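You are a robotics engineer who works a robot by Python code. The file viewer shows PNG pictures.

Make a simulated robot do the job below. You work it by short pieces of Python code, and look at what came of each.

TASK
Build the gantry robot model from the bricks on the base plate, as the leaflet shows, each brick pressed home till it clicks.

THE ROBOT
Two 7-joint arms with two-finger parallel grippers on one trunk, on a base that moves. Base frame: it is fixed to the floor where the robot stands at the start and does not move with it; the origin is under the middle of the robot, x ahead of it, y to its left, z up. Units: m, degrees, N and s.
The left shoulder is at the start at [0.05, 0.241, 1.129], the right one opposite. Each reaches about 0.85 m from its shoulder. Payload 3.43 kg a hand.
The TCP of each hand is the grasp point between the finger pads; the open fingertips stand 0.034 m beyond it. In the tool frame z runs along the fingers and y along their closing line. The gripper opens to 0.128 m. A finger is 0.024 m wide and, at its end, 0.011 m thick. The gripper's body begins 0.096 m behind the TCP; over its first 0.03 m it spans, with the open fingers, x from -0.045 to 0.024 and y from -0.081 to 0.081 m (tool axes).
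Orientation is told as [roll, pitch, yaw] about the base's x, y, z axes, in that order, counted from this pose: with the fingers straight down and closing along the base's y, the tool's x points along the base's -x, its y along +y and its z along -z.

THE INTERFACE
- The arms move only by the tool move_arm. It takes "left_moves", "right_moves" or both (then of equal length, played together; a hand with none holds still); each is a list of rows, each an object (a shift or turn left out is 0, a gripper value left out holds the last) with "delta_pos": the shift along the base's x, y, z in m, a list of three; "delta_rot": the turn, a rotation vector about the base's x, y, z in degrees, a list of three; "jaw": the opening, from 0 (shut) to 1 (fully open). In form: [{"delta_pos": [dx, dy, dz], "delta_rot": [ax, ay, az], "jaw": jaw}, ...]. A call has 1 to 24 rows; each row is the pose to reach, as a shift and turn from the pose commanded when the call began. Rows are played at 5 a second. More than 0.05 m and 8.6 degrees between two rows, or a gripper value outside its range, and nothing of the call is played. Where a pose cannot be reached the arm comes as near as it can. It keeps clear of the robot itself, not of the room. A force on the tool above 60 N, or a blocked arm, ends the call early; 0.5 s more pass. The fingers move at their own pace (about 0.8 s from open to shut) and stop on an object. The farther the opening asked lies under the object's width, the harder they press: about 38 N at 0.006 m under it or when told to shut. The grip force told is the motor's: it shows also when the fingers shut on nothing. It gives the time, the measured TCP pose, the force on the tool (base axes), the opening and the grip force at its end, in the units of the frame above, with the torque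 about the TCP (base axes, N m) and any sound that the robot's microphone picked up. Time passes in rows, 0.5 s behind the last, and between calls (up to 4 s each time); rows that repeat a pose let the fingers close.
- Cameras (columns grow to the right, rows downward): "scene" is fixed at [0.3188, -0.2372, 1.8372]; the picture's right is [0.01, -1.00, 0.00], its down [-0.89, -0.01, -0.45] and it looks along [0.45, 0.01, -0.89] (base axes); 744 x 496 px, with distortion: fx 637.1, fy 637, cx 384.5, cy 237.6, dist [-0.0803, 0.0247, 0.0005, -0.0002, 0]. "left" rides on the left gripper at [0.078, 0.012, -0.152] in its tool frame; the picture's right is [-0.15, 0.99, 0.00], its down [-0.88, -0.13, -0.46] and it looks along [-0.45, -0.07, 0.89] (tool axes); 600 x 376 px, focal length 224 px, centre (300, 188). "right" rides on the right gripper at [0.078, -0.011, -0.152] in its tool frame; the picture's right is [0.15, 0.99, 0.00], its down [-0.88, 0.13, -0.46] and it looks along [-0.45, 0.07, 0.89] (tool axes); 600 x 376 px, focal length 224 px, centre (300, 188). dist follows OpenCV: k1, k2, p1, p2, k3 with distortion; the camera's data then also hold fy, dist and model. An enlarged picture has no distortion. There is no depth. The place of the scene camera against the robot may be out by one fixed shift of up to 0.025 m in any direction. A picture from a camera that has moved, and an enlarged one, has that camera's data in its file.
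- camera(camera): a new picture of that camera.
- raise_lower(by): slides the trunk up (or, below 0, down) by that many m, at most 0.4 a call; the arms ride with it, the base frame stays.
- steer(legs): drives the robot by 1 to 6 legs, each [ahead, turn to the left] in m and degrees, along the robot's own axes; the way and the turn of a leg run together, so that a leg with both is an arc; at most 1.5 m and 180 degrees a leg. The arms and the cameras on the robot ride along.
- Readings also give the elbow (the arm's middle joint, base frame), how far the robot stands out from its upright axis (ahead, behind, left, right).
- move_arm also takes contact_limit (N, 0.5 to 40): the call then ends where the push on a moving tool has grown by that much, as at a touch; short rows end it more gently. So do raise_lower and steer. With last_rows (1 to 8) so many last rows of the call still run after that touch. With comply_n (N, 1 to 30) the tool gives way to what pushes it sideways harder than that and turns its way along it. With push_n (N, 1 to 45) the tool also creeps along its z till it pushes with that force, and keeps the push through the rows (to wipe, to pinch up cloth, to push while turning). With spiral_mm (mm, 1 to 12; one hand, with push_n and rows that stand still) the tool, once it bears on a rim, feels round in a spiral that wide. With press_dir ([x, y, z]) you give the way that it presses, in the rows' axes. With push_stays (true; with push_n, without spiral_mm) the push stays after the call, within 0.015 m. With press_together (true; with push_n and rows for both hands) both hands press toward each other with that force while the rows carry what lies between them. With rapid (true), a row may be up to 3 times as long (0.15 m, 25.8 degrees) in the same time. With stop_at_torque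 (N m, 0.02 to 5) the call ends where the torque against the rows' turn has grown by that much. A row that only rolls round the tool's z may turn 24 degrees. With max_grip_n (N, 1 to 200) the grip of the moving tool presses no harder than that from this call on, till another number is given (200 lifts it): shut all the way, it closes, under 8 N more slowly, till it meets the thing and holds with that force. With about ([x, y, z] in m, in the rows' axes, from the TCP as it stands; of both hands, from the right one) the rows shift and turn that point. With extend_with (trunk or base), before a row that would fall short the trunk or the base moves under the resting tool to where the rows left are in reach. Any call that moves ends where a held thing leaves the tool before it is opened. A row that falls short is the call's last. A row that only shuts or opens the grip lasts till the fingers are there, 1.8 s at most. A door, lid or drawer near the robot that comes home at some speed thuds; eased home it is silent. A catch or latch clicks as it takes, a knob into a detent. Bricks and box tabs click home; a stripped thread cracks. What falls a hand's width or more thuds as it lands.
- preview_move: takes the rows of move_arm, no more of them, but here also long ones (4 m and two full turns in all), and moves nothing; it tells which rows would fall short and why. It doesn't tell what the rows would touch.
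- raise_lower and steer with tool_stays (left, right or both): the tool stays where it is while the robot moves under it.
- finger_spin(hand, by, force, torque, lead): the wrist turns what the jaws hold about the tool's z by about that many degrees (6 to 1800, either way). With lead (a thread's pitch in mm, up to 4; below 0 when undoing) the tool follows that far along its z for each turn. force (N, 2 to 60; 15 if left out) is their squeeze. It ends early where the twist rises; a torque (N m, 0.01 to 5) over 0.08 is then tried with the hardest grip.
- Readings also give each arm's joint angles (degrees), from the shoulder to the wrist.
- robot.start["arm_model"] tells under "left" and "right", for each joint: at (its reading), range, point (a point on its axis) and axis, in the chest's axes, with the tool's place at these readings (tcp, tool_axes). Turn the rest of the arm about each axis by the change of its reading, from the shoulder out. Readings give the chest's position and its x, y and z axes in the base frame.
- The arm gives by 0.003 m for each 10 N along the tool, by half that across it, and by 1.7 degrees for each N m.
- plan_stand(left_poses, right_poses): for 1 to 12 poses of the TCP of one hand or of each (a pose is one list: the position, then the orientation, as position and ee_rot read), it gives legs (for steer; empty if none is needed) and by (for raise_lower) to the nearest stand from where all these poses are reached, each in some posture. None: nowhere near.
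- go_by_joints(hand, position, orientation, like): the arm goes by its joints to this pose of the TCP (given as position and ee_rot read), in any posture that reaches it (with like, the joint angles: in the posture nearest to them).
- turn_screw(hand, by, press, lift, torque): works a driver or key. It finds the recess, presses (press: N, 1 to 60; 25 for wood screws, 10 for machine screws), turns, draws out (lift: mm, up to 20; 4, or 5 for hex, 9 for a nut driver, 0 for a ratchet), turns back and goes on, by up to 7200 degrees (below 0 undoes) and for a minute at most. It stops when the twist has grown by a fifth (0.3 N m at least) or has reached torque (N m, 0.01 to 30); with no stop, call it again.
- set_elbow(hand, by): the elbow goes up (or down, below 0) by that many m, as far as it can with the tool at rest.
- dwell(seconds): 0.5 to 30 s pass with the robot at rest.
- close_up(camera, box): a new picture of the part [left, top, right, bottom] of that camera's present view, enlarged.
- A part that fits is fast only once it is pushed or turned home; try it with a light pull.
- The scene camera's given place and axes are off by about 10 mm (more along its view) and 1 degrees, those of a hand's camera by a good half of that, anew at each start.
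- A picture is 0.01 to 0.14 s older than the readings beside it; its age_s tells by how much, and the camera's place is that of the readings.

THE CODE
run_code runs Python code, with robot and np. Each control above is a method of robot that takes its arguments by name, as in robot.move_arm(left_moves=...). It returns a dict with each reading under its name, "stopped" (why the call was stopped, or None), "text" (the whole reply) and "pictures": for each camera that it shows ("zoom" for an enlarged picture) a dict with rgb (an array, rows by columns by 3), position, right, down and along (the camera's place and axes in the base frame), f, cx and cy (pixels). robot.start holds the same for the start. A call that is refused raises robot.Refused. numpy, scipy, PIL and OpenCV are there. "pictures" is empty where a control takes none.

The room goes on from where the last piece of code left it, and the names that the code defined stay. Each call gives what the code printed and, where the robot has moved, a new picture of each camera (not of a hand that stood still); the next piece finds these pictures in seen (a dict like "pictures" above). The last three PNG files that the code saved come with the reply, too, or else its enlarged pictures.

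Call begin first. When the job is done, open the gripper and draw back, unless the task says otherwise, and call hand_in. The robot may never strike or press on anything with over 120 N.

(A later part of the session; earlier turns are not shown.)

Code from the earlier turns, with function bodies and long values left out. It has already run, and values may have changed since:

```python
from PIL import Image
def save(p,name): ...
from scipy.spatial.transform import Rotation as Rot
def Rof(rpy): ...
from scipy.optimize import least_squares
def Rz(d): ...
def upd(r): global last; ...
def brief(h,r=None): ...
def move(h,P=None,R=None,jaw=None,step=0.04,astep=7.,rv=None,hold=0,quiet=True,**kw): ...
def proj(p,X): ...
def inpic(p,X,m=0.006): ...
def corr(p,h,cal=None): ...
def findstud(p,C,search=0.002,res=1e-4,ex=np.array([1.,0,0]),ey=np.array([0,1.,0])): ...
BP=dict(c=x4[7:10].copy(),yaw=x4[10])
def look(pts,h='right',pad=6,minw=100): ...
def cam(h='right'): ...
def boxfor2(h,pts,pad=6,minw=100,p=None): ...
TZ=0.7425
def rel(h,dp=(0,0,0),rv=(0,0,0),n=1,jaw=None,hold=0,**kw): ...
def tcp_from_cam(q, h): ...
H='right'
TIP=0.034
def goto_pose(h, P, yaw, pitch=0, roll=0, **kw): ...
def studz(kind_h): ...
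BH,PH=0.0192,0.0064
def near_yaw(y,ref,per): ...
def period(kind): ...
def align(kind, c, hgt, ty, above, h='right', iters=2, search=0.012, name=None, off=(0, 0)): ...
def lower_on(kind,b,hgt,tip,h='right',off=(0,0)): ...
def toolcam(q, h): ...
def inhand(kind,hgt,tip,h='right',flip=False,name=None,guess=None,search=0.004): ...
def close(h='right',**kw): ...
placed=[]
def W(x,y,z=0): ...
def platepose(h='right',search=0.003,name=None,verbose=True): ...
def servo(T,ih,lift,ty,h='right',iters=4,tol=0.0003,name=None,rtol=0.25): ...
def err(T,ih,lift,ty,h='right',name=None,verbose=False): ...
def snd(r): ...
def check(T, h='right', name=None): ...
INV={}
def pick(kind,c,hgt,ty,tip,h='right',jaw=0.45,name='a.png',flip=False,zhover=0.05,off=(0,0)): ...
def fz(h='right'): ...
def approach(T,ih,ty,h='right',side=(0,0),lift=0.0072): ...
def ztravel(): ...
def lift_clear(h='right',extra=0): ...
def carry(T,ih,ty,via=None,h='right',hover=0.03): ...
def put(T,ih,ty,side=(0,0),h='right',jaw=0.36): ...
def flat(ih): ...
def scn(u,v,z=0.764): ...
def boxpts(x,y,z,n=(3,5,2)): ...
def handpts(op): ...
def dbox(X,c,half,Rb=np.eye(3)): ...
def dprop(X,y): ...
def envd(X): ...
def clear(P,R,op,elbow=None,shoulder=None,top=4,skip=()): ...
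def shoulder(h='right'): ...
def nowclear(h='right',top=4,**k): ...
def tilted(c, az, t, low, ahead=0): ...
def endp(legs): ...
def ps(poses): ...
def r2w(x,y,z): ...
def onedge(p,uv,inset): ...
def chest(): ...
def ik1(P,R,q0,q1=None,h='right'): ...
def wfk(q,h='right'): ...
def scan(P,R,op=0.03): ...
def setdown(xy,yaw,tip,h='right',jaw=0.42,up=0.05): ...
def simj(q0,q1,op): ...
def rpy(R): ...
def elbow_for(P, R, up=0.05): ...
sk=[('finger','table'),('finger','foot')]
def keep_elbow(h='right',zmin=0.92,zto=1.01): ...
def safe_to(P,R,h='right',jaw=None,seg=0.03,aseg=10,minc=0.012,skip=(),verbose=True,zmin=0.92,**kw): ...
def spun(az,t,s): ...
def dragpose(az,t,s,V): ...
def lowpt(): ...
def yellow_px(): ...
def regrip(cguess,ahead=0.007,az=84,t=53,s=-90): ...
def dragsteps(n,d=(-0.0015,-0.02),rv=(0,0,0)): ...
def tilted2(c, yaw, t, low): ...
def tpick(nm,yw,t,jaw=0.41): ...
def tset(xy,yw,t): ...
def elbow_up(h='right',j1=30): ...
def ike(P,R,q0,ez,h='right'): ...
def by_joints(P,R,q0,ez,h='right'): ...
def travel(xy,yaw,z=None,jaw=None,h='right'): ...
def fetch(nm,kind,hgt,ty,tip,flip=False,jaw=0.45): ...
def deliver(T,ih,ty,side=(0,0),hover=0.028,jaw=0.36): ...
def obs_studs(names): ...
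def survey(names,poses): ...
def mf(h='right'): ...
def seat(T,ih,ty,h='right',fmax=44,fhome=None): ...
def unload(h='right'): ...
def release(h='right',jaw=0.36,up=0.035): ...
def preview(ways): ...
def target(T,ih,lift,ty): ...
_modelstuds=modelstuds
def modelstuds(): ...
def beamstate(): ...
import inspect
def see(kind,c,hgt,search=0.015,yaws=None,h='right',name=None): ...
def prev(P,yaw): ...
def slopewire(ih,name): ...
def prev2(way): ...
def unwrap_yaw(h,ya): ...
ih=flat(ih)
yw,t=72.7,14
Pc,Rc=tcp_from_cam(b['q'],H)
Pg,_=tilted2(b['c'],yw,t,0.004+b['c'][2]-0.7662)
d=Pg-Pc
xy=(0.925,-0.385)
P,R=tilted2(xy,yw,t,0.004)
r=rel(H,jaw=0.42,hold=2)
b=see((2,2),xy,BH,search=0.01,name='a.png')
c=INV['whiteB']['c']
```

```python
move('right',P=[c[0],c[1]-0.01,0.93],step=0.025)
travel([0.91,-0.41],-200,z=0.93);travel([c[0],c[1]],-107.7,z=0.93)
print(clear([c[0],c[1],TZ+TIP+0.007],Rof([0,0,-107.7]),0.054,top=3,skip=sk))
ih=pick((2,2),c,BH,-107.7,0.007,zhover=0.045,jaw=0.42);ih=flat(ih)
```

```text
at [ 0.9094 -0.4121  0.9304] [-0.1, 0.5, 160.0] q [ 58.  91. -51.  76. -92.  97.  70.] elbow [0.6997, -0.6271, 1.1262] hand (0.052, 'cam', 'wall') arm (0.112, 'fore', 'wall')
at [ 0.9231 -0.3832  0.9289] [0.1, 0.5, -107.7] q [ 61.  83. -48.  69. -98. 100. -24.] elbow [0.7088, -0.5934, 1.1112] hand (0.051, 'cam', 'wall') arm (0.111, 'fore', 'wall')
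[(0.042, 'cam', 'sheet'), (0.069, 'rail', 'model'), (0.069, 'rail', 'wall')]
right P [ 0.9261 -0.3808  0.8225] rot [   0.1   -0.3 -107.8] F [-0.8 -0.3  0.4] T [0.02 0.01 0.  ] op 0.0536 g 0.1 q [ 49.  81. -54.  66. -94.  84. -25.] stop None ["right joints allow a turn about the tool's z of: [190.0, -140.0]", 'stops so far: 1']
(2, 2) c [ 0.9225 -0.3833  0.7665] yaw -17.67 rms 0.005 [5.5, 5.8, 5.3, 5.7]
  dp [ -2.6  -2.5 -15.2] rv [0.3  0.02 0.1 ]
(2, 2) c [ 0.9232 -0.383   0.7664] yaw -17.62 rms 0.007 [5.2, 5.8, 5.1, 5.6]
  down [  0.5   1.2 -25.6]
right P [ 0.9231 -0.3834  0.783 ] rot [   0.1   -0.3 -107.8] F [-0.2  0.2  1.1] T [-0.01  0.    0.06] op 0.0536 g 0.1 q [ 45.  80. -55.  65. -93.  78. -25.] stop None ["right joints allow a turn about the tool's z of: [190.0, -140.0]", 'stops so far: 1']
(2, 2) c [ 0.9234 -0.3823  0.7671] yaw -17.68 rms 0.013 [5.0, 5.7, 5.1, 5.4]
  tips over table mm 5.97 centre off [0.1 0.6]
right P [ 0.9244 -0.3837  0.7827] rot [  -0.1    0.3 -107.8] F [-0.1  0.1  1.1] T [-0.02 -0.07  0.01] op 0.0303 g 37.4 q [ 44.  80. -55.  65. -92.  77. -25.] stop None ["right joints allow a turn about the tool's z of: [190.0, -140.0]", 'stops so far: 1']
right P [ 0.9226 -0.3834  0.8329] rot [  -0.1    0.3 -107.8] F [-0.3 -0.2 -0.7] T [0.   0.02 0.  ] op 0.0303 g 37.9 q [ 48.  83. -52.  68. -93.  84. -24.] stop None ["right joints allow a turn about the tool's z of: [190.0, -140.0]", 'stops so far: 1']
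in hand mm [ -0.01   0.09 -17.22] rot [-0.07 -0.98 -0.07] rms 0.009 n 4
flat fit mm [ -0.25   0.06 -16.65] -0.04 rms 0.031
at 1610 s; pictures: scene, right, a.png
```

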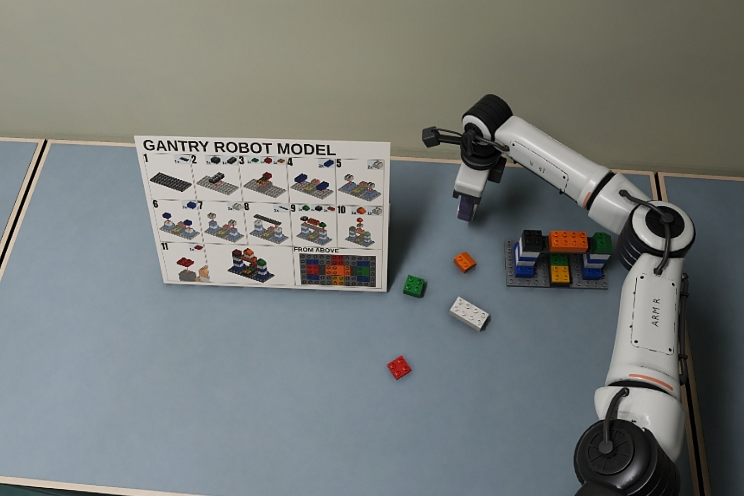

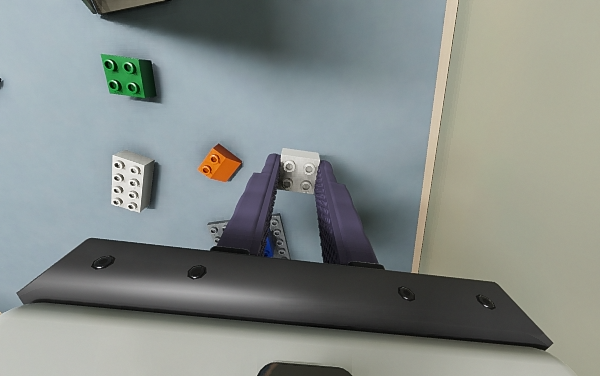

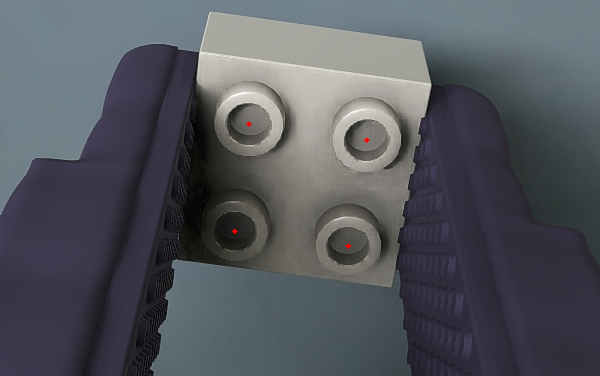

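```python
T=dict(name='whiteTop',kind=(2,2),x=0,y=0,th=0,lev=5*BH+PH,h=BH,fhome=24)
ok=deliver(T,ih,-90,hover=0.028,jaw=0.35);print(ok)
```

```text
at [ 0.8377 -0.5547  0.923 ] [0.0, 0.0, -91.4] q [ 57. 123. -71.  98. -74.  78. -48.] elbow [0.6025, -0.7355, 1.2145] hand (0.035, 'finger', 'model') arm (0.13, 'fore', 'wall')
  plate: n 31 rms 0.055 tcp [ 0.8388 -0.5553  0.9228] vs reading mm [ 2.4  0.3 -0.8] rot [ 0.02 -0.03 -0.76]
  plate: n 32 rms 0.056 tcp [ 0.8377 -0.5551  0.9207] vs reading mm [ 1.3  0.5 -0.5] rot [ 0.03 -0.02 -0.72]
  err mm [  0.11  -0.44 -21.94] rot [-0.08  0.03  0.14]
  err mm [0.7  0.39 0.35] rot [-0.05  0.07 -0.33]
  err mm [-0.32  0.38  0.52] rot [-0.07  0.07 -0.36]
F [-0.1, -0.07, 0.11]    err mm [-0.28  0.53 -5.58] rot [-0.09  0.08 -0.34]
F [-0.28, -0.3, 0.35]    err mm [ 0.11 -0.26 -3.87] rot [-0.05  0.06 -0.36]
F [-0.27, -0.49, 2.23]    err mm [ 0.14 -0.22 -3.77] rot [-0.09  0.1  -0.33]
F [0.04, 1.16, 6.72]    err mm [ 0.16 -0.17 -3.32] rot [-0.25  0.21 -0.34]
F [-0.57, 0.56, 8.56]    err mm [ 0.12 -0.16 -1.4 ] rot [-0.26  0.23 -0.32]
F [-0.46, 0.41, 9.19]  ['heard: click']  err mm [ 0.07 -0.18 -0.26] rot [-0.22  0.25 -0.32]
F [-0.35, -1.43, 15.12]    err mm [ 0.15 -0.17 -0.22] rot [-0.22  0.3  -0.32]
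F [-0.37, 0.43, 19.06]    err mm [ 0.12 -0.18 -0.22] rot [-0.23  0.29 -0.32]
F [0.52, 0.07, 25.17]    err mm [ 0.1  -0.17 -0.16] rot [-0.22  0.16 -0.29]
sounds ['heard: click'] z left mm 0.16
  u [ 1.35 -1.7  16.59]   u [-0.34  0.2   7.76]   u [-0.07  0.42  3.44] 
released []
  plate: n 39 rms 0.053 tcp [ 0.8387 -0.5572  0.9241] vs reading mm [ 0.6 -1.1 -0.5] rot [ 0.04 -0.02 -0.71]
  check whiteTop n 4 offset mm [-0.02  0.02] => too high by -0.06 mm; spread [0.04 0.04]
True
at 1638 s; pictures: scene, right, b.png
```

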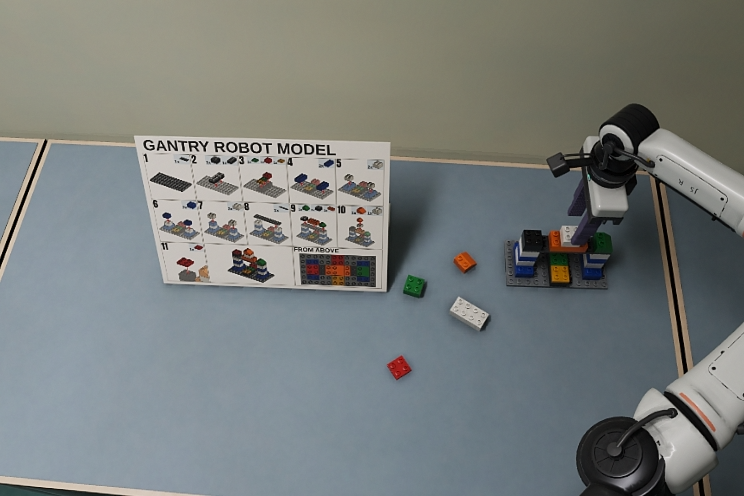

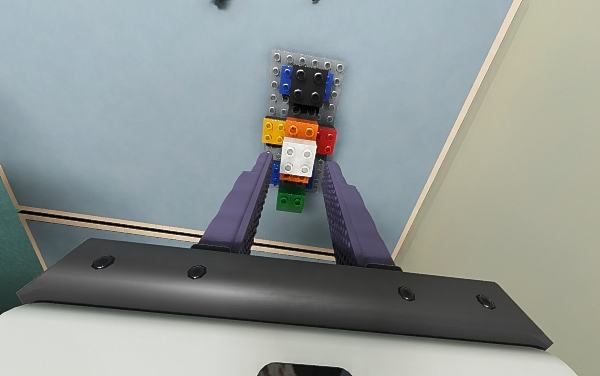

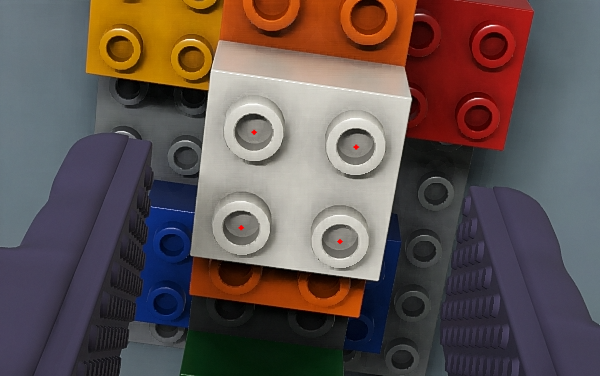

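```python
SLY=-50.7;c=INV['oslope']['c']
print([clear([c[0],c[1],z],Rof([0,0,-50.7]),0.054,top=2,skip=sk) for z in(0.781,0.82,0.86,0.94)])
ih=fetch('oslope','slope',BH,-50.7,0.005,jaw=0.42);slopewire(ih,'b.png')
```

```text
[[(0.03, 'rail', 'model'), (0.055, 'body', 'model')], [(0.057, 'finger', 'model'), (0.064, 'rail', 'model')], [(0.059, 'finger', 'model'), (0.071, 'rail', 'sheet')], [(0.079, 'finger', 'model'), (0.084, 'rail', 'sheet')]]
at [ 0.8349 -0.3808  0.9432] [-0.3, 0.0, -50.7] q [ 54.  95. -48.  94. -86.  96. -65.] elbow [0.6903, -0.6408, 1.1463] hand (0.037, 'finger', 'model') arm (0.189, 'fore', 'sheet')
right P [ 0.8354 -0.3822  0.8198] rot [ -0.3   0.1 -50.7] F [ 0.4 -1.  -0.2] T [ 0.   -0.04 -0.03] op 0.0534 g 0.1 q [ 44.  94. -59.  94. -88.  74. -65.] stop None ["right joints allow a turn about the tool's z of: [230.0, -100.0]", 'stops so far: 1']
slope c [ 0.8355 -0.382   0.7662] yaw -50.67 rms 0.002 [5.2, 5.1]
  dp [  0.3  -0.5 -12.8] rv [ 0.02 -0.29 -0.01]
slope c [ 0.8359 -0.3825  0.7662] yaw -50.66 rms 0.009 [5.2, 5.0]
  down [  1.1  -1.4 -26.4]
right P [ 0.8362 -0.3836  0.7827] rot [  0.1  -0.2 -50.7] F [-0.7  0.1  0.5] T [ 0.   -0.04 -0.03] op 0.0534 g 0.0 q [ 41.  92. -62.  92. -90.  69. -65.] stop None ["right joints allow a turn about the tool's z of: [230.0, -100.0]", 'stops so far: 1']
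slope c [ 0.8363 -0.3816  0.7662] yaw -50.73 rms 0.027 [5.0, 4.8]
  tips over table mm 4.8 centre off [-1.  -0.8]
right P [ 0.8363 -0.3836  0.7827] rot [  0.1  -0.3 -50.7] F [ 0.1 -0.2 -0.1] T [-0.02  0.    0.  ] op 0.0304 g 38.0 q [ 41.  92. -62.  92. -90.  69. -65.] stop None ["right joints allow a turn about the tool's z of: [230.0, -100.0]", 'stops so far: 1']
right P [ 0.8372 -0.3836  0.8312] rot [  0.1  -0.3 -50.7] F [-0.3 -0.6  0. ] T [-0.05 -0.03  0.  ] op 0.0304 g 37.2 q [ 43.  95. -57.  94. -88.  76. -65.] stop None ["right joints allow a turn about the tool's z of: [230.0, -100.0]", 'stops so far: 1']
in hand mm [ -0.72  -0.06 -15.48] rot [-0.   -0.   -0.53] rms 0.001 n 2
flat fit mm [ -0.72  -0.05 -15.48] -0.52 rms 0.002
at 1652 s; pictures: scene, right, a.png, b.png
```

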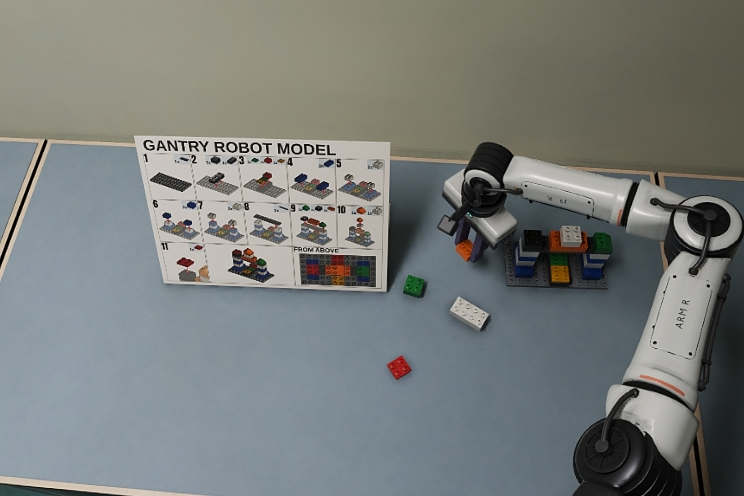

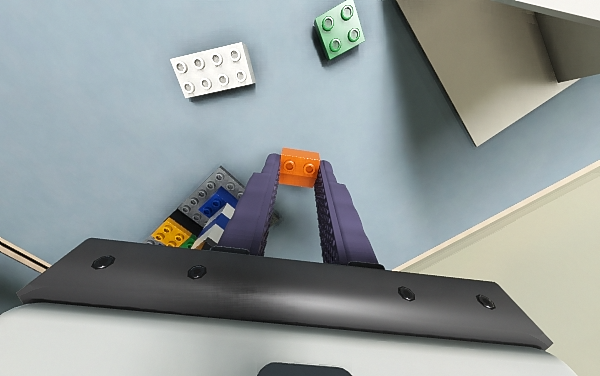

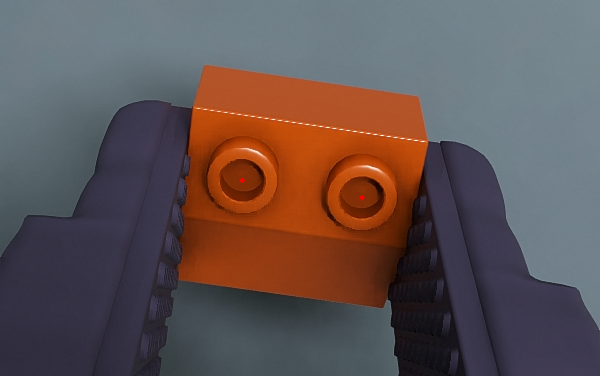

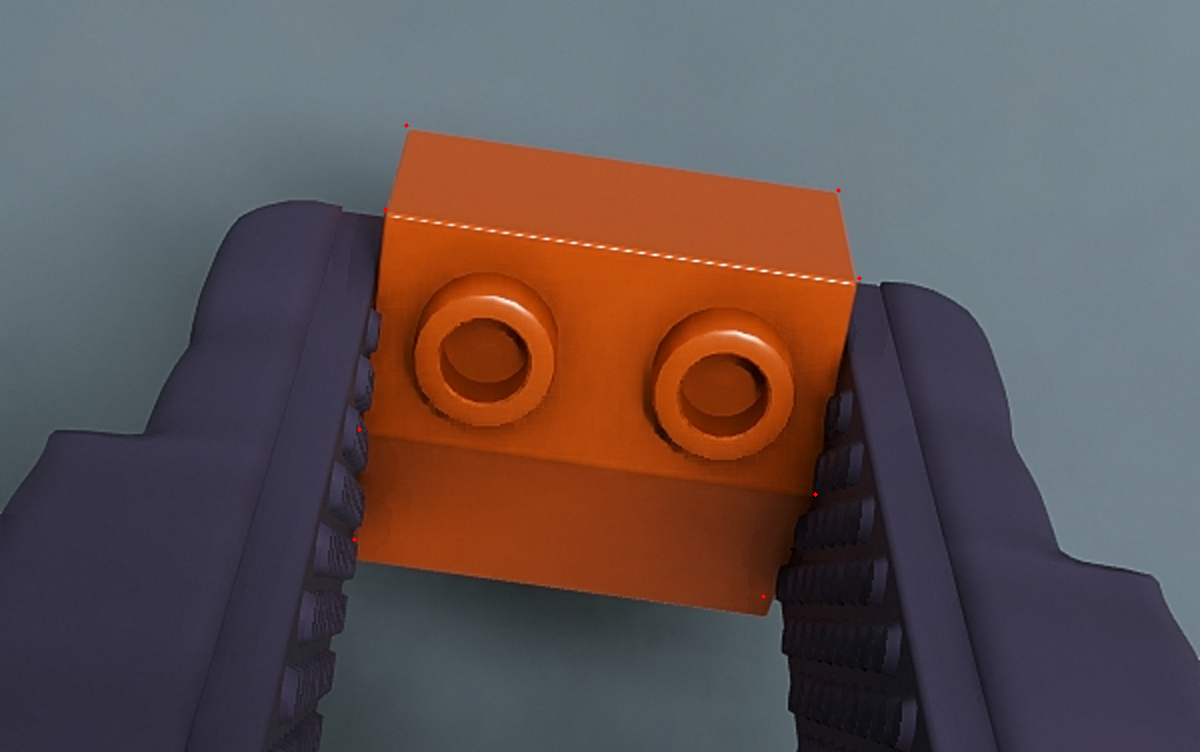

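```python
ih['rv'][2]=-0.25;ih['R']=Rz(-0.25)
T=dict(name='oslope',kind='slope',x=0,y=0,th=-90,lev=6*BH+PH,h=BH,fhome=24)
ok=deliver(T,ih,-90,hover=0.028,jaw=0.35);print(ok)
```

```text
at [ 0.8383 -0.5552  0.9449] [-0.2, 0.2, -91.2] q [ 57. 124. -68.  97. -73.  82. -48.] elbow [0.5979, -0.7361, 1.2209] hand (0.035, 'finger', 'model') arm (0.187, 'fore', 'wall')
  plate: n 32 rms 0.053 tcp [ 0.8383 -0.556   0.9452] vs reading mm [ 1.1  1.4 -0.5] rot [ 0.02 -0.   -0.71]
  plate: n 32 rms 0.057 tcp [ 0.8381 -0.5553  0.9365] vs reading mm [ 0.9  0.2 -0. ] rot [ 0.05 -0.11 -0.8 ]
  err mm [ -0.42  -0.42 -19.73] rot [0.37 0.4  0.17]
  err mm [ 0.49 -0.53 -0.18] rot [-0.19 -0.06 -0.39]
  err mm [ 0.5  -0.33 -0.35] rot [-0.17 -0.07  0.15]
  err mm [-0.51  0.73 -0.33] rot [-0.16 -0.09  0.15]
  err mm [-0.49  0.64 -0.35] rot [-0.15 -0.09  0.14]
  err mm [ 0.64 -0.33  0.81] rot [-0.16 -0.08  0.12]
  err mm [ 0.52 -0.35 -0.19] rot [-0.18 -0.09  0.13]
F [0.33, -0.02, 0.08]    err mm [ 0.53 -0.22 -6.34] rot [-0.14 -0.11  0.13]
F [0.31, 0.39, 0.33]    err mm [-0.48 -0.16 -5.32] rot [-0.17 -0.07  0.13]
F [0.08, -0.1, -0.26]    err mm [-0.5  -0.15 -4.35] rot [-0.17 -0.09  0.13]
F [0.32, -0.11, 4.41]    err mm [-0.56 -0.17 -4.17] rot [-0.12 -0.11  0.16]
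F [0.62, -0.63, 3.27]    err mm [ 0.31  0.12 -3.12] rot [-0.11 -0.01  0.03]
F [0.33, -0.27, 6.59]    err mm [ 0.29  0.12 -2.87] rot [-0.18  0.06  0.05]
F [-0.1, -1.07, 10.72]    err mm [ 0.24  0.1  -2.51] rot [-0.22  0.12  0.07]
F [-0.58, 1.08, 10.3]    err mm [ 0.25  0.11 -0.55] rot [-0.38  0.15 -0.  ]
F [-0.59, 1.0, 14.78]    err mm [ 0.25  0.12 -0.02] rot [-0.33  0.11  0.02]
F [-0.56, 0.66, 20.77]    err mm [0.27 0.13 0.07] rot [-0.23  0.09  0.05]
F [-0.5, 0.77, 24.52]  ['heard: click']  err mm [0.24 0.08 0.06] rot [-0.15  0.09  0.1 ]
sounds ['heard: click'] z left mm -0.06
  u [-0.3   0.76 18.46]   u [ 1.26 -0.57 10.31]   u [ 0.16 -0.08  4.04]   u [0.4  0.04 2.89] 
released []
  plate: n 40 rms 0.063 tcp [ 0.8385 -0.557   0.9434] vs reading mm [ 1.9 -0.5  0.3] rot [ 0.02 -0.03 -0.56]
  check oslope n 2 offset mm [-0.07 -0.07] => too high by 0.19 mm; spread [0.02 0.01]
True
at 1686 s; pictures: scene, right, b.png
```

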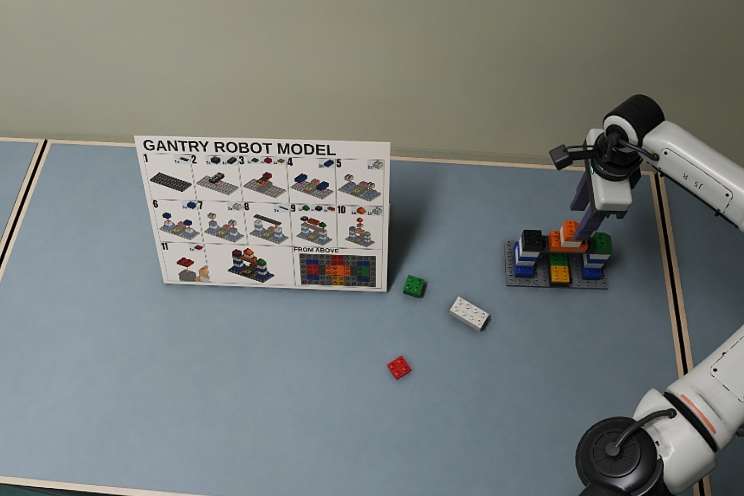

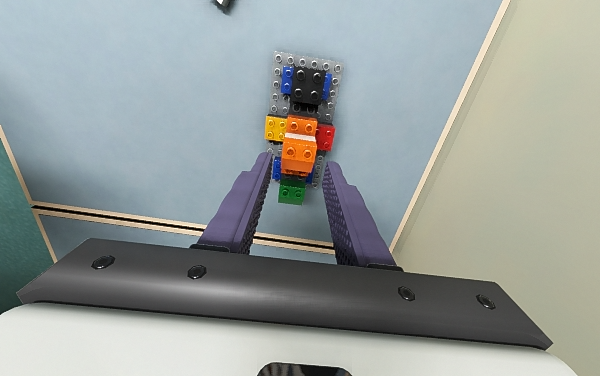

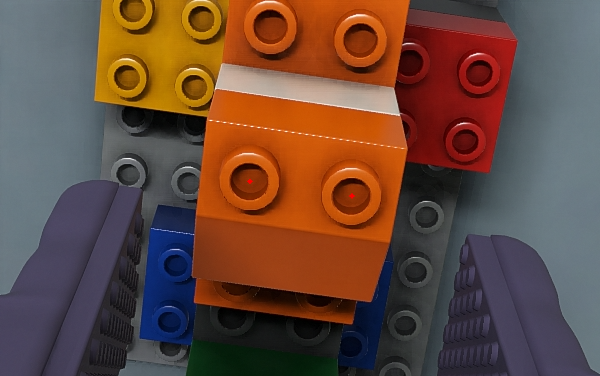

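```python
travel([0.70,-0.36],-70,z=0.965,jaw=0.42)
c=INV['rplate']['c'];safe_to([c[0],c[1],0.86],[0,0,-55.8],jaw=0.42)
ih=pick((2,2),c,PH,-55.8,0.0012,zhover=0.045,jaw=0.42);ih=flat(ih)
```

```text
at [ 0.7005 -0.3602  0.9665] [0.1, -0.1, -69.9] q [ 49. 101. -38. 122. -78.  96. -20.] elbow [0.6791, -0.6595, 1.1677] hand (0.035, 'finger', 'model') arm (0.224, 'fore', 'wall')
at [ 0.6266 -0.2604  0.8594] [0.1, 0.1, -55.8] q [  44.   71.  -44.  123. -101.   99.  -14.] elbow [0.711, -0.5465, 1.0531] hand (0.083, 'finger', 'table') arm (0.132, 'elbow', 'model')
right P [ 0.6278 -0.261   0.8202] rot [  0.1   0.2 -55.8] F [0.2 0.6 0.3] T [-0.01  0.01  0.02] op 0.0533 g 0.0 q [  40.   70.  -47.  122. -106.   93.  -15.] stop None ["right joints allow a turn about the tool's z of: [190.0, -150.0]", 'stops so far: 1']
(2, 2) c [ 0.6275 -0.26    0.7543] yaw 34.2 rms 0.013 [4.9, 5.2, 4.8, 5.0]
  dp [  0.8   0.5 -25.1] rv [-0.12  0.08 -0.07]
(2, 2) c [ 0.6288 -0.26    0.7551] yaw 34.16 rms 0.01 [4.7, 5.2, 4.8, 5.1]
  down [ -1.3   0.7 -18.3]
right P [ 0.6288 -0.26    0.7783] rot [  0.1   0.2 -55.8] F [-0.2 -0.8 -0.3] T [ 0.    0.01 -0.02] op 0.0533 g 0.1 q [  38.   69.  -52.  119. -110.   87.  -16.] stop None ["right joints allow a turn about the tool's z of: [190.0, -150.0]", 'stops so far: 1']
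(2, 2) c [ 0.6292 -0.2599  0.7537] yaw 34.06 rms 0.008 [4.8, 5.1, 4.8, 5.0]
  tips over table mm 1.17 centre off [-0.1 -0.5]
right P [ 0.6287 -0.2599  0.7783] rot [  0.1   0.2 -55.8] F [-0.6  0.   0.4] T [ 0.   -0.01  0.01] op 0.0306 g 37.8 q [  38.   69.  -52.  119. -110.   87.  -16.] stop None ["right joints allow a turn about the tool's z of: [190.0, -150.0]", 'stops so far: 1']
right P [ 0.6288 -0.2614  0.8276] rot [  0.1   0.2 -55.8] F [ 0.  -0.3  0. ] T [-0.03  0.    0.  ] op 0.0306 g 37.9 q [  43.   71.  -48.  122. -104.   94.  -15.] stop None ["right joints allow a turn about the tool's z of: [190.0, -150.0]", 'stops so far: 1']
in hand mm [  0.22   0.19 -23.93] rot [-0.54 -0.62  0.01] rms 0.004 n 4
flat fit mm [  0.09   0.17 -23.61] 0.14 rms 0.027
at 1708 s; pictures: scene, right, a.png
```

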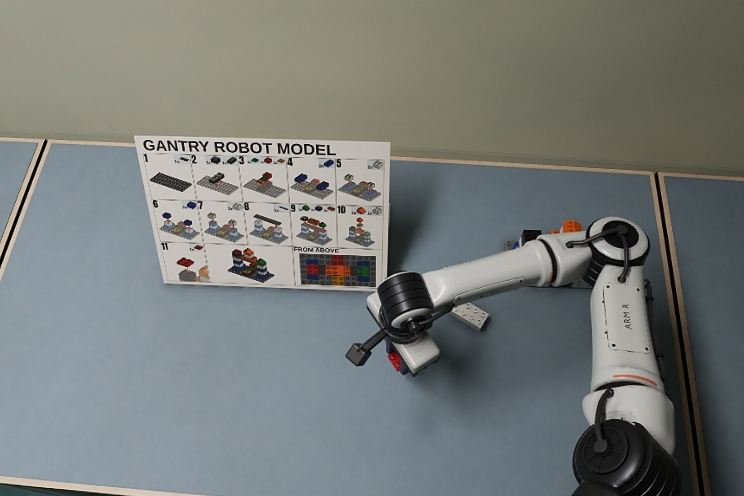

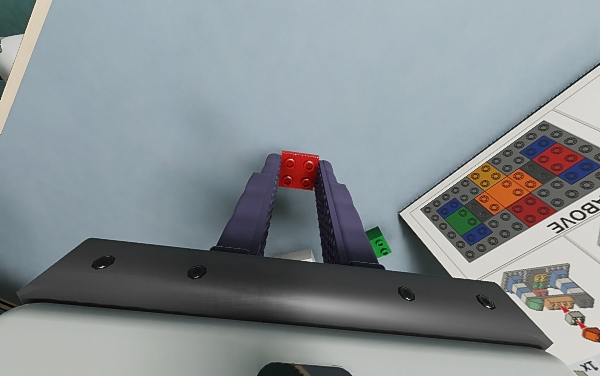

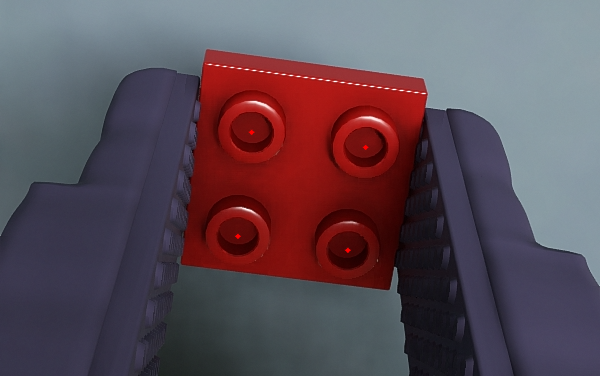

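```python
T=dict(name='rplate',kind=(2,2),x=0,y=0.064,th=0,lev=5*BH+PH,h=PH,fhome=22)
ok=deliver(T,ih,-90,hover=0.028,jaw=0.35);print(ok)
```

```text
at [ 0.8381 -0.4913  0.9611] [0.1, -0.3, -91.3] q [ 62. 114. -61.  98. -79.  92. -38.] elbow [0.6348, -0.7101, 1.1876] hand (0.05, 'finger', 'model') arm (0.184, 'elbow', 'model')
  plate: n 24 rms 0.052 tcp [ 0.8401 -0.4915  0.9613] vs reading mm [ 1.2 -0.8 -0.5] rot [ 0.03 -0.03 -0.67]
  plate: n 22 rms 0.047 tcp [ 0.8399 -0.4902  0.9144] vs reading mm [ 1.7 -1.   0.1] rot [ 0.05  0.08 -0.74]
  err mm [ -0.6   -0.86 -21.5 ] rot [0.22 0.09 0.32]
  err mm [0.28 0.83 0.92] rot [-0.21  0.07 -0.16]
  err mm [ 0.35  0.88 -0.43] rot [-0.24  0.11 -0.19]
  err mm [ 0.27  0.22 -1.06] rot [-0.23  0.1  -0.19]
F [-0.34, 0.27, -0.11]    err mm [ 0.27 -0.53 -6.2 ] rot [-0.22  0.09 -0.16]
F [0.15, -0.1, -0.1]    err mm [ 0.19 -0.44 -4.33] rot [-0.21  0.1  -0.16]
F [0.3, 0.05, 0.06]    err mm [ 0.19  0.64 -4.4 ] rot [-0.26  0.09 -0.17]
F [-0.04, 0.3, 1.46]    err mm [-0.33  0.08 -3.19] rot [-0.25  0.17 -0.11]
F [-0.15, -0.24, 6.11]    err mm [-0.34  0.05 -2.95] rot [-0.31 -0.19 -0.12]
F [0.09, -0.33, 6.89]    err mm [-0.31  0.07 -0.66] rot [-0.29 -0.22 -0.11]
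F [0.07, -0.22, 11.0]  ['heard: click']Traceback (most recent call last):
  File "code107", line 27, in seat
    eb=step(d,4)
  File "code107", line 10, in step
    return err(T,ih,0,ty,h)[0]
           ~~~^^^^^^^^^^^^^
  File "code41", line 3, in err
    Pt,Rt=target(T,ih,lift,ty);P,R,q=platepose(h,name=name,verbose=verbose);v=ih['c']-[0,0,T['h']+0.0045]
                                     ~~~~~~~~~^^^^^^^^^^^^^^^^^^^^^^^^^^^^^
  File "code40", line 29, in platepose
    assert len(ks)>=10 and e<0.12
           ^^^^^^^^^^^^^^^^^^^^^^
AssertionError
at 1732 s; pictures: scene, right, 2561_zoom.png, 2564_zoom.png, 2567_zoom.png
```

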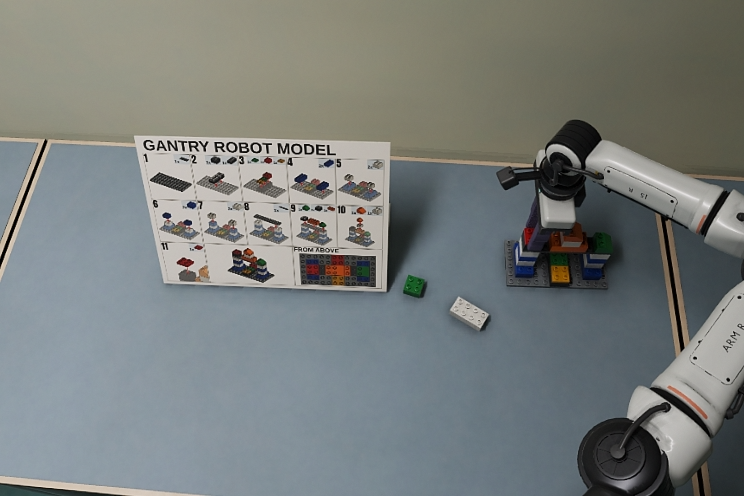

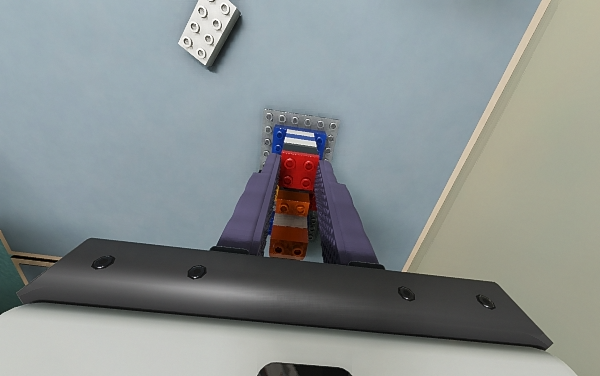

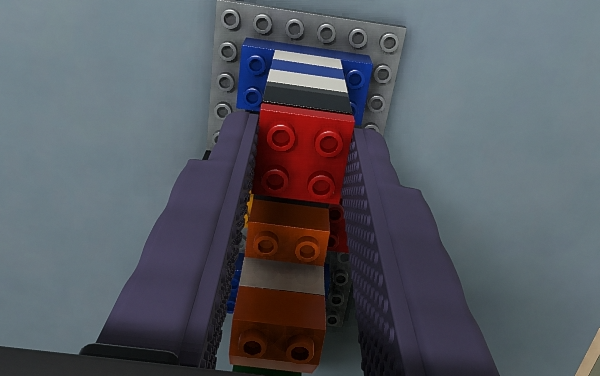

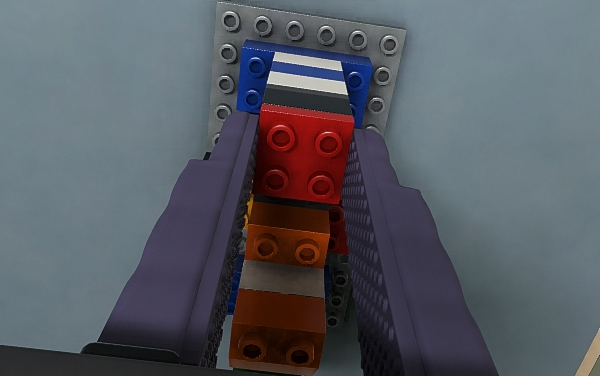

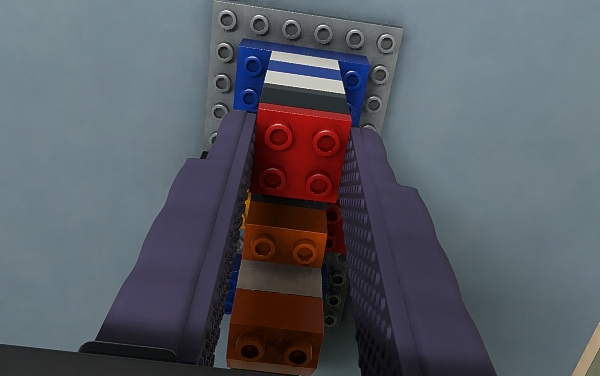

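```python
HIDE=['blackTop']
for k in range(4):
    if fz('right')>21: break
    dz=-0.0022;r=rel(H,np.r_[np.clip(mf(H)[:2]/6000,-0.0008,0.0008)+np.array([0.02,0.06])*dz,dz],n=4,hold=2);print(mf(H),snd(r),r['stopped'])
    try: err(T,ih,0,-90)
    except AssertionError: print('no fit')
release(jaw=0.35);placed.append(T);HIDE=[]
check(T,name='b.png')
```

```text
[-1.14  0.58 17.15] [] None
  err mm [-0.31  0.11  0.2 ] rot [-0.27  0.25 -0.08]
[-1.32  0.72 18.88] [] None
  err mm [-0.31  0.08  0.21] rot [-0.29  0.31 -0.08]
[ 0.47  0.55 22.77] [] None
  err mm [-0.31  0.06  0.17] rot [-0.31  0.33 -0.07]
  u [ 0.16 -0.65 16.66]   u [1.54 0.27 6.37]   u [0.03 1.74 4.47]   u [-0.04 -0.05  2.36] 
released []
  plate: n 35 rms 0.078 tcp [ 0.8384 -0.4915  0.9196] vs reading mm [ 1.7 -0.5 -0.7] rot [-0.02 -0.15 -0.69]
  check rplate n 4 offset mm [ 0.17 -0.05] => too high by 0.2 mm; spread [0.02 0.04]
at 1743 s; pictures: scene, right, b.png
```

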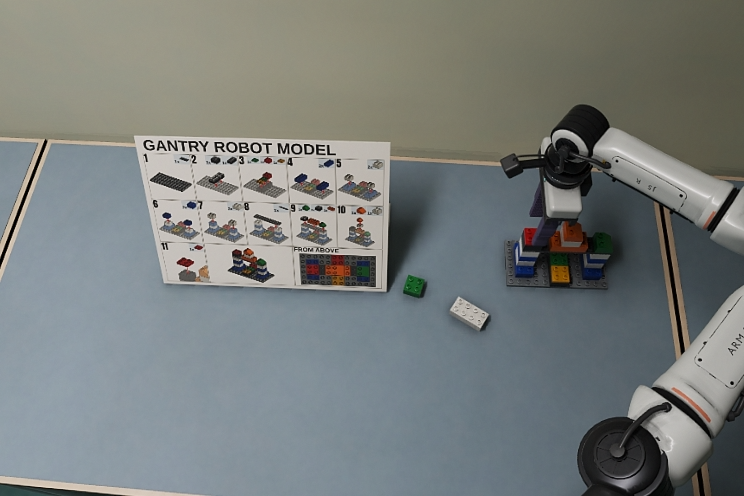

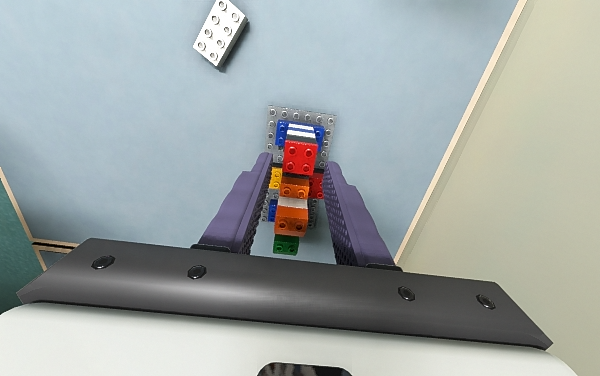

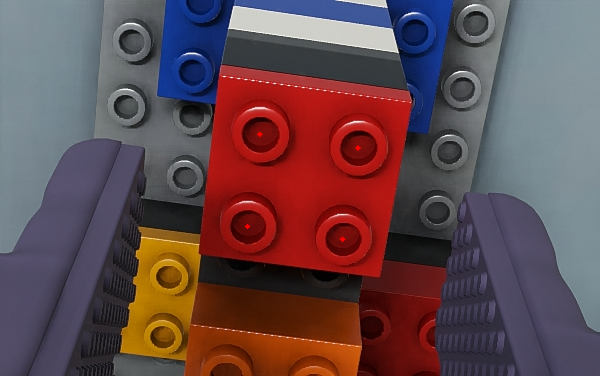

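```python
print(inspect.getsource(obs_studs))
survey(['rplate','oslope','gslope','orange24','beam','red22','yplate','blueL','blueR'],[((0.838,-0.545,0.975),-91),((0.838,-0.565,0.975),-271)])
```

```text
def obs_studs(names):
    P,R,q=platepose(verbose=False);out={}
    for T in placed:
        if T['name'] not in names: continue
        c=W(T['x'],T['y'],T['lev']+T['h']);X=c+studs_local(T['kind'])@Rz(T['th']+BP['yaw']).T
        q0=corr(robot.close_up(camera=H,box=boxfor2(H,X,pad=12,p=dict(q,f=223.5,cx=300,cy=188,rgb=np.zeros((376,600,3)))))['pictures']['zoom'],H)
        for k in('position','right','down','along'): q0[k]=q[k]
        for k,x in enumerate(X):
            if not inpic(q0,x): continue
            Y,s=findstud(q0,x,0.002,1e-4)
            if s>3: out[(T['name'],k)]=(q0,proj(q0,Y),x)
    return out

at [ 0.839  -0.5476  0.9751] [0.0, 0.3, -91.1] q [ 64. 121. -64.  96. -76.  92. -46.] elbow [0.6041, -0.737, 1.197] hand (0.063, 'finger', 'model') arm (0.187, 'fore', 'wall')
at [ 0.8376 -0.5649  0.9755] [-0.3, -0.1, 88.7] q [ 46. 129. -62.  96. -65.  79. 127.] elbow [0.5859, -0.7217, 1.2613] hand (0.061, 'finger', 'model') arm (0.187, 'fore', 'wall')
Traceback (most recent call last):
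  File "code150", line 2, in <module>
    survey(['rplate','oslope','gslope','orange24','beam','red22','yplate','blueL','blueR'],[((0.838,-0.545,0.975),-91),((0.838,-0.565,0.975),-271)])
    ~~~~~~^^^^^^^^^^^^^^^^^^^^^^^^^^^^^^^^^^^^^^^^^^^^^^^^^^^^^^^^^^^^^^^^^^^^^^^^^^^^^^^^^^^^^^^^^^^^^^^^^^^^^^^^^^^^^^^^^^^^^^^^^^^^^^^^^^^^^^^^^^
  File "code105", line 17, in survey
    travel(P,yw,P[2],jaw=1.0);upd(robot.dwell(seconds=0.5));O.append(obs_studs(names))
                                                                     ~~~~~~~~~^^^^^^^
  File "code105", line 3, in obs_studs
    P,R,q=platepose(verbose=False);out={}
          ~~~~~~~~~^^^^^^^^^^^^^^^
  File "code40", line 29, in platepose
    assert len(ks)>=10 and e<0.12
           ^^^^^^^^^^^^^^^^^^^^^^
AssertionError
at 1762 s; pictures: scene, right, a.png
```

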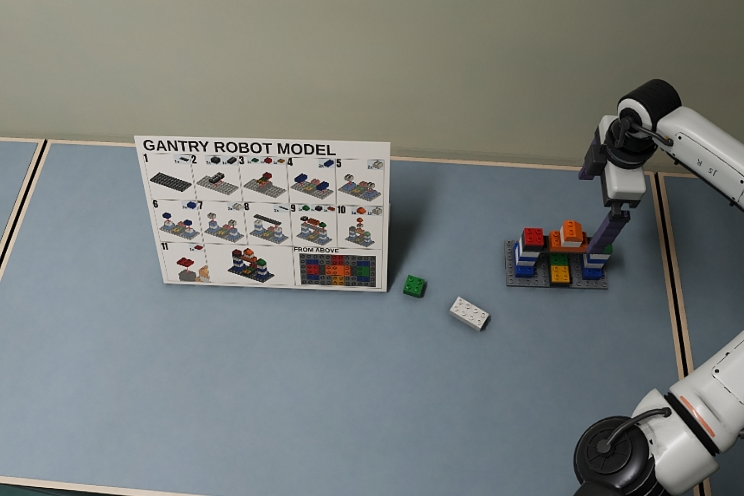

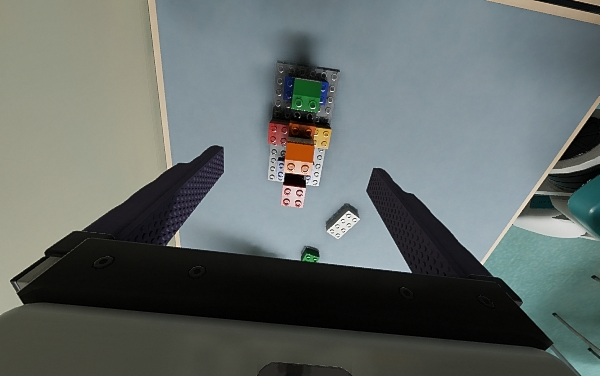

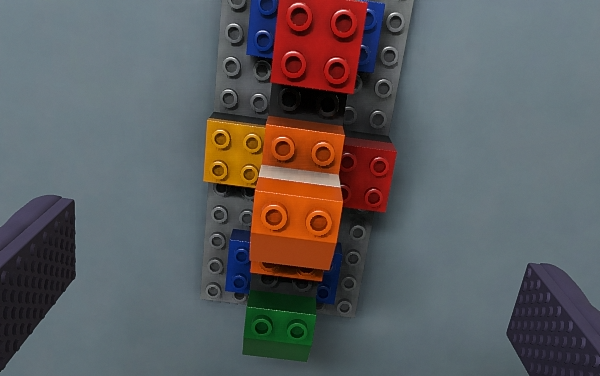

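```python
def visible(X,o):
    v=np.ones(len(X),bool)
    for k,x in enumerate(X):
        d=(o-x)/np.linalg.norm(o-x);S=x+d*np.arange(0.007,0.2,0.002)[:,None]
        for b in placed:
            nx,ny=(2,2) if b['kind']=='slope' else b['kind']
            if b['lev']+b['h']<=x[2]-BP['c'][2]+0.001: continue
            dd=dbox(S,W(b['x'],b['y'],b['lev']+b['h']/2-0.002),np.array([0.008*nx,0.008*ny,b['h']/2+0.002]),Rz(BP['yaw']+b['th']))
            if dd.min()<0.003: v[k]=False;break
    return v
def view(name=None):
    M=_modelstuds();p0=cam(H);v=visible(M,p0['position']);uv=proj(p0,M);v&=(uv[:,1]<240)&(uv[:,1]>8)
    q0=corr(robot.close_up(camera=H,box=boxfor2(H,M[v],pad=10,p=p0))['pictures']['zoom'],H);P0,_=tcp_from_cam(q0,H)
    base=np.abs(M[:,2]-BP['c'][2])<0.001;ks=[];uvs=[];ds=[]
    for k in np.where(v&inpic(q0,M,0.005))[0]:
        X,s=findstud(q0,M[k],0.003,1.5e-4)
        if s>3: ks.append(k);uvs.append(proj(q0,X));ds.append(X-M[k])
    ks=np.array(ks);uvs=np.array(uvs);ds=np.array(ds);g=np.linalg.norm(ds-np.median(ds,0),axis=1)<0.0013
    if name: Image.fromarray(q0['rgb']).save(name)
    print('view n',g.sum(),'base',(g&base[ks]).sum());return dict(q=q0,ks=ks[g],uv=uvs[g],P=P0)
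V=[view('a.png')]
for i,(P,yw) in enumerate([((0.85,-0.555,0.97),-181),((0.838,-0.53,0.97),-91),((0.83,-0.555,0.97),-15)]):
    travel(P,yw,P[2],jaw=1.0);upd(robot.dwell(seconds=0.5));V.append(view(['b.png',None,'c.png'][i]))
M=_modelstuds();base=np.abs(M[:,2]-BP['c'][2])<0.001
cnt=np.zeros(len(M),int)
for v in V: cnt[v['ks']]+=1
free=[k for k in range(len(M)) if not base[k] and cnt[k]>=2]
def mkq(v,x):
    D=Rot.from_rotvec(x[3:]).as_matrix();q=v['q'];r=dict(q);r['position']=v['P']+D@(q['position']-v['P'])+x[:3]
    for k in('right','down','along'): r[k]=D@q[k]
    return r
def resid(x):
    X=M.copy();X[free]+=x[6*len(V):].reshape(-1,3);out=[]
    for i,v in enumerate(V):
        q=mkq(v,x[6*i:6*i+6]);g=np.array([base[k] or k in free for k in v['ks']]);kk=v['ks'][g]
        out.append(((proj(q,X[kk])-v['uv'][g])*np.linalg.norm(X[kk]-q['position'],axis=1)[:,None]/q['f']*1000).ravel())
    return np.concatenate(out)
r=least_squares(resid,np.zeros(6*len(V)+3*len(free)),loss='soft_l1',f_scale=0.08,x_scale=1e-3)
print('rms',np.sqrt(np.mean(r.fun**2)),np.median(np.abs(r.fun)));D=r.x[6*len(V):].reshape(-1,3)*1000
for b in placed:
    c=W(b['x'],b['y'],b['lev']+b['h']);ii=[i for i,k in enumerate(free) if abs(M[k][2]-c[2])<0.001 and np.linalg.norm(M[k][:2]-c[:2])<(0.08 if b['name']=='beam' else 0.03 if b['kind']==(4,2) else 0.015)]
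    if ii: print(b['name'],'dz',np.round(D[ii,2],2),'dxy',np.round(D[ii,:2].mean(0),2))
```

```text
view n 28 base 14
at [ 0.8498 -0.5557  0.97  ] [-0.1, 0.0, 179.1] q [ 55. 122. -63.  93. -72.  86.  40.] elbow [0.6046, -0.7299, 1.2219] hand (0.06, 'finger', 'model') arm (0.176, 'fore', 'wall')
view n 42 base 19
at [ 0.8376 -0.5282  0.9695] [0.3, -0.3, -90.9] q [ 62. 119. -63.  97. -77.  91. -43.] elbow [0.6147, -0.7287, 1.1973] hand (0.056, 'finger', 'model') arm (0.18, 'fore', 'wall')
view n 39 base 20
at [ 0.83   -0.5553  0.9695] [0.3, 0.0, -14.9] q [  69.  122.  -68.   98.  -78.   92. -122.] elbow [0.5997, -0.7458, 1.1886] hand (0.056, 'finger', 'model') arm (0.191, 'fore', 'wall')
view n 42 base 18
rms 0.05028017402034369 0.018912189413207214
red22 dz [-0.   -0.29 -0.54] dxy [ 0.14 -0.14]
yplate dz [-0.49 -0.23 -0.59 -0.4 ] dxy [ 0.04 -0.01]
blueR dz [-0.14 -1.03 -0.2 ] dxy [-0.1   0.05]
blueL dz [-0.1  -0.06] dxy [0.   0.01]
beam dz [ 0.01 -0.08  0.06  0.05] dxy [0.16 0.21]
gslope dz [-0.02 -0.02] dxy [0.21 0.22]
orange24 dz [-0.15 -0.14  0.03 -0.09] dxy [0.18 0.15]
oslope dz [-0.11 -0.05] dxy [0.16 0.21]
rplate dz [-0.02  0.03 -0.19 -0.19] dxy [0.41 0.22]
at 1785 s; pictures: scene, right, a.png, b.png, c.png
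```

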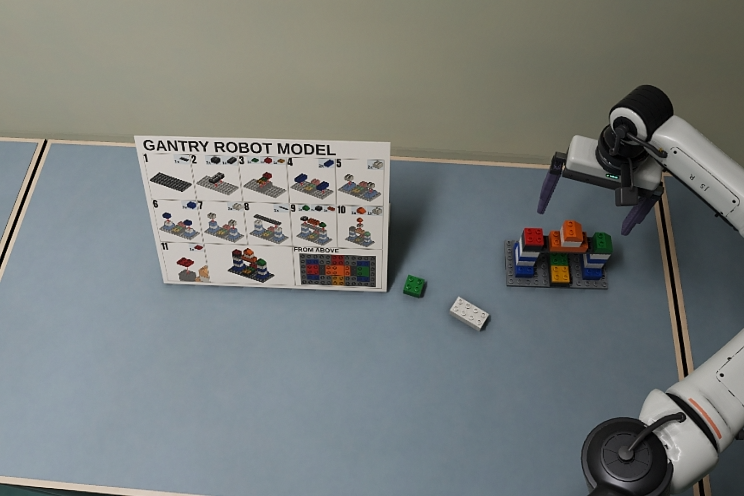

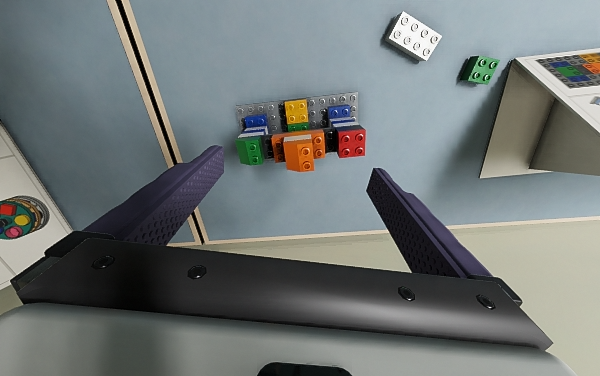

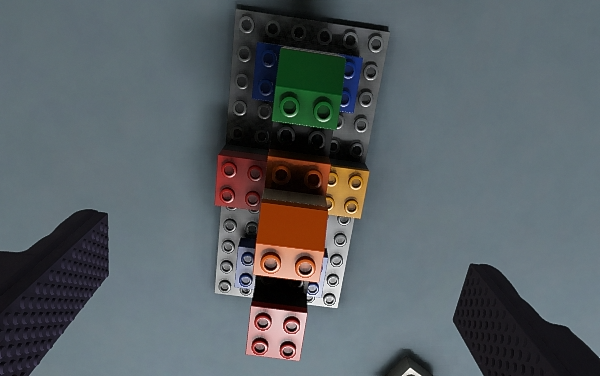

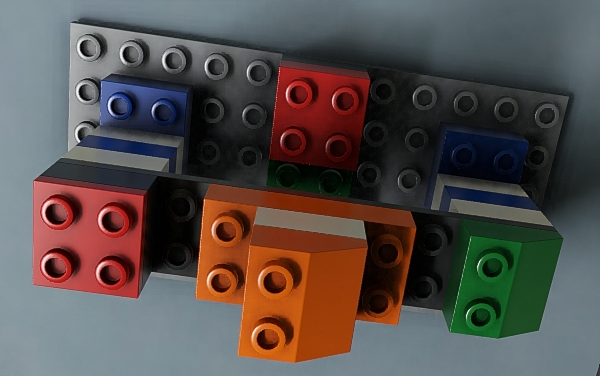

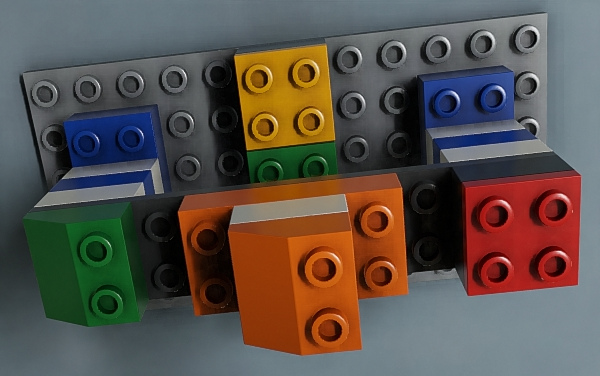

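```python
travel([0.70,-0.44],-35,z=0.97,jaw=1.0)
safe_to([0.675,-0.43,0.89],[0,-35,-38],jaw=1.0)
pts=[W(sx*0.05,sy*0.1,z) for sx in(-1,1) for sy in(-1,1) for z in(-0.01,)]+[W(0,0,0.145),W(0,0.08,0.112),W(0,-0.08,0.11)]
save(look(pts,pad=4),'a.png')
save(look([W(0,0.064,z)+[dx,dy,0] for z in(-0.005,0.11) for dx in(-0.02,0.02) for dy in(-0.02,0.02)],pad=3),'b.png')
Image.fromarray(robot.close_up(camera='scene',box=[495,212,620,295])['pictures']['zoom']['rgb']).save('c.png')
print(nowclear())
```

```text
at [ 0.7001 -0.4397  0.9704] [-0.2, 0.0, -34.9] q [ 66. 117. -57. 127. -75.  92. -67.] elbow [0.6166, -0.7294, 1.1886] hand (0.056, 'finger', 'model') arm (0.24, 'fore', 'wall')
at [ 0.6759 -0.4285  0.8908] [-0.3, -34.8, -38.0] q [ -20.  113.    0.  144. -104.   94.  -16.] elbow [0.694, -0.5756, 1.2322] hand (0.113, 'finger', 'table') arm (0.251, 'elbow', 'model')
[(0.113, 'finger', 'table'), (0.116, 'finger', 'model'), (0.16, 'finger', 'sheet'), (0.179, 'finger', 'foot')]
at 1796 s; pictures: scene, right, a.png, b.png, c.png
```

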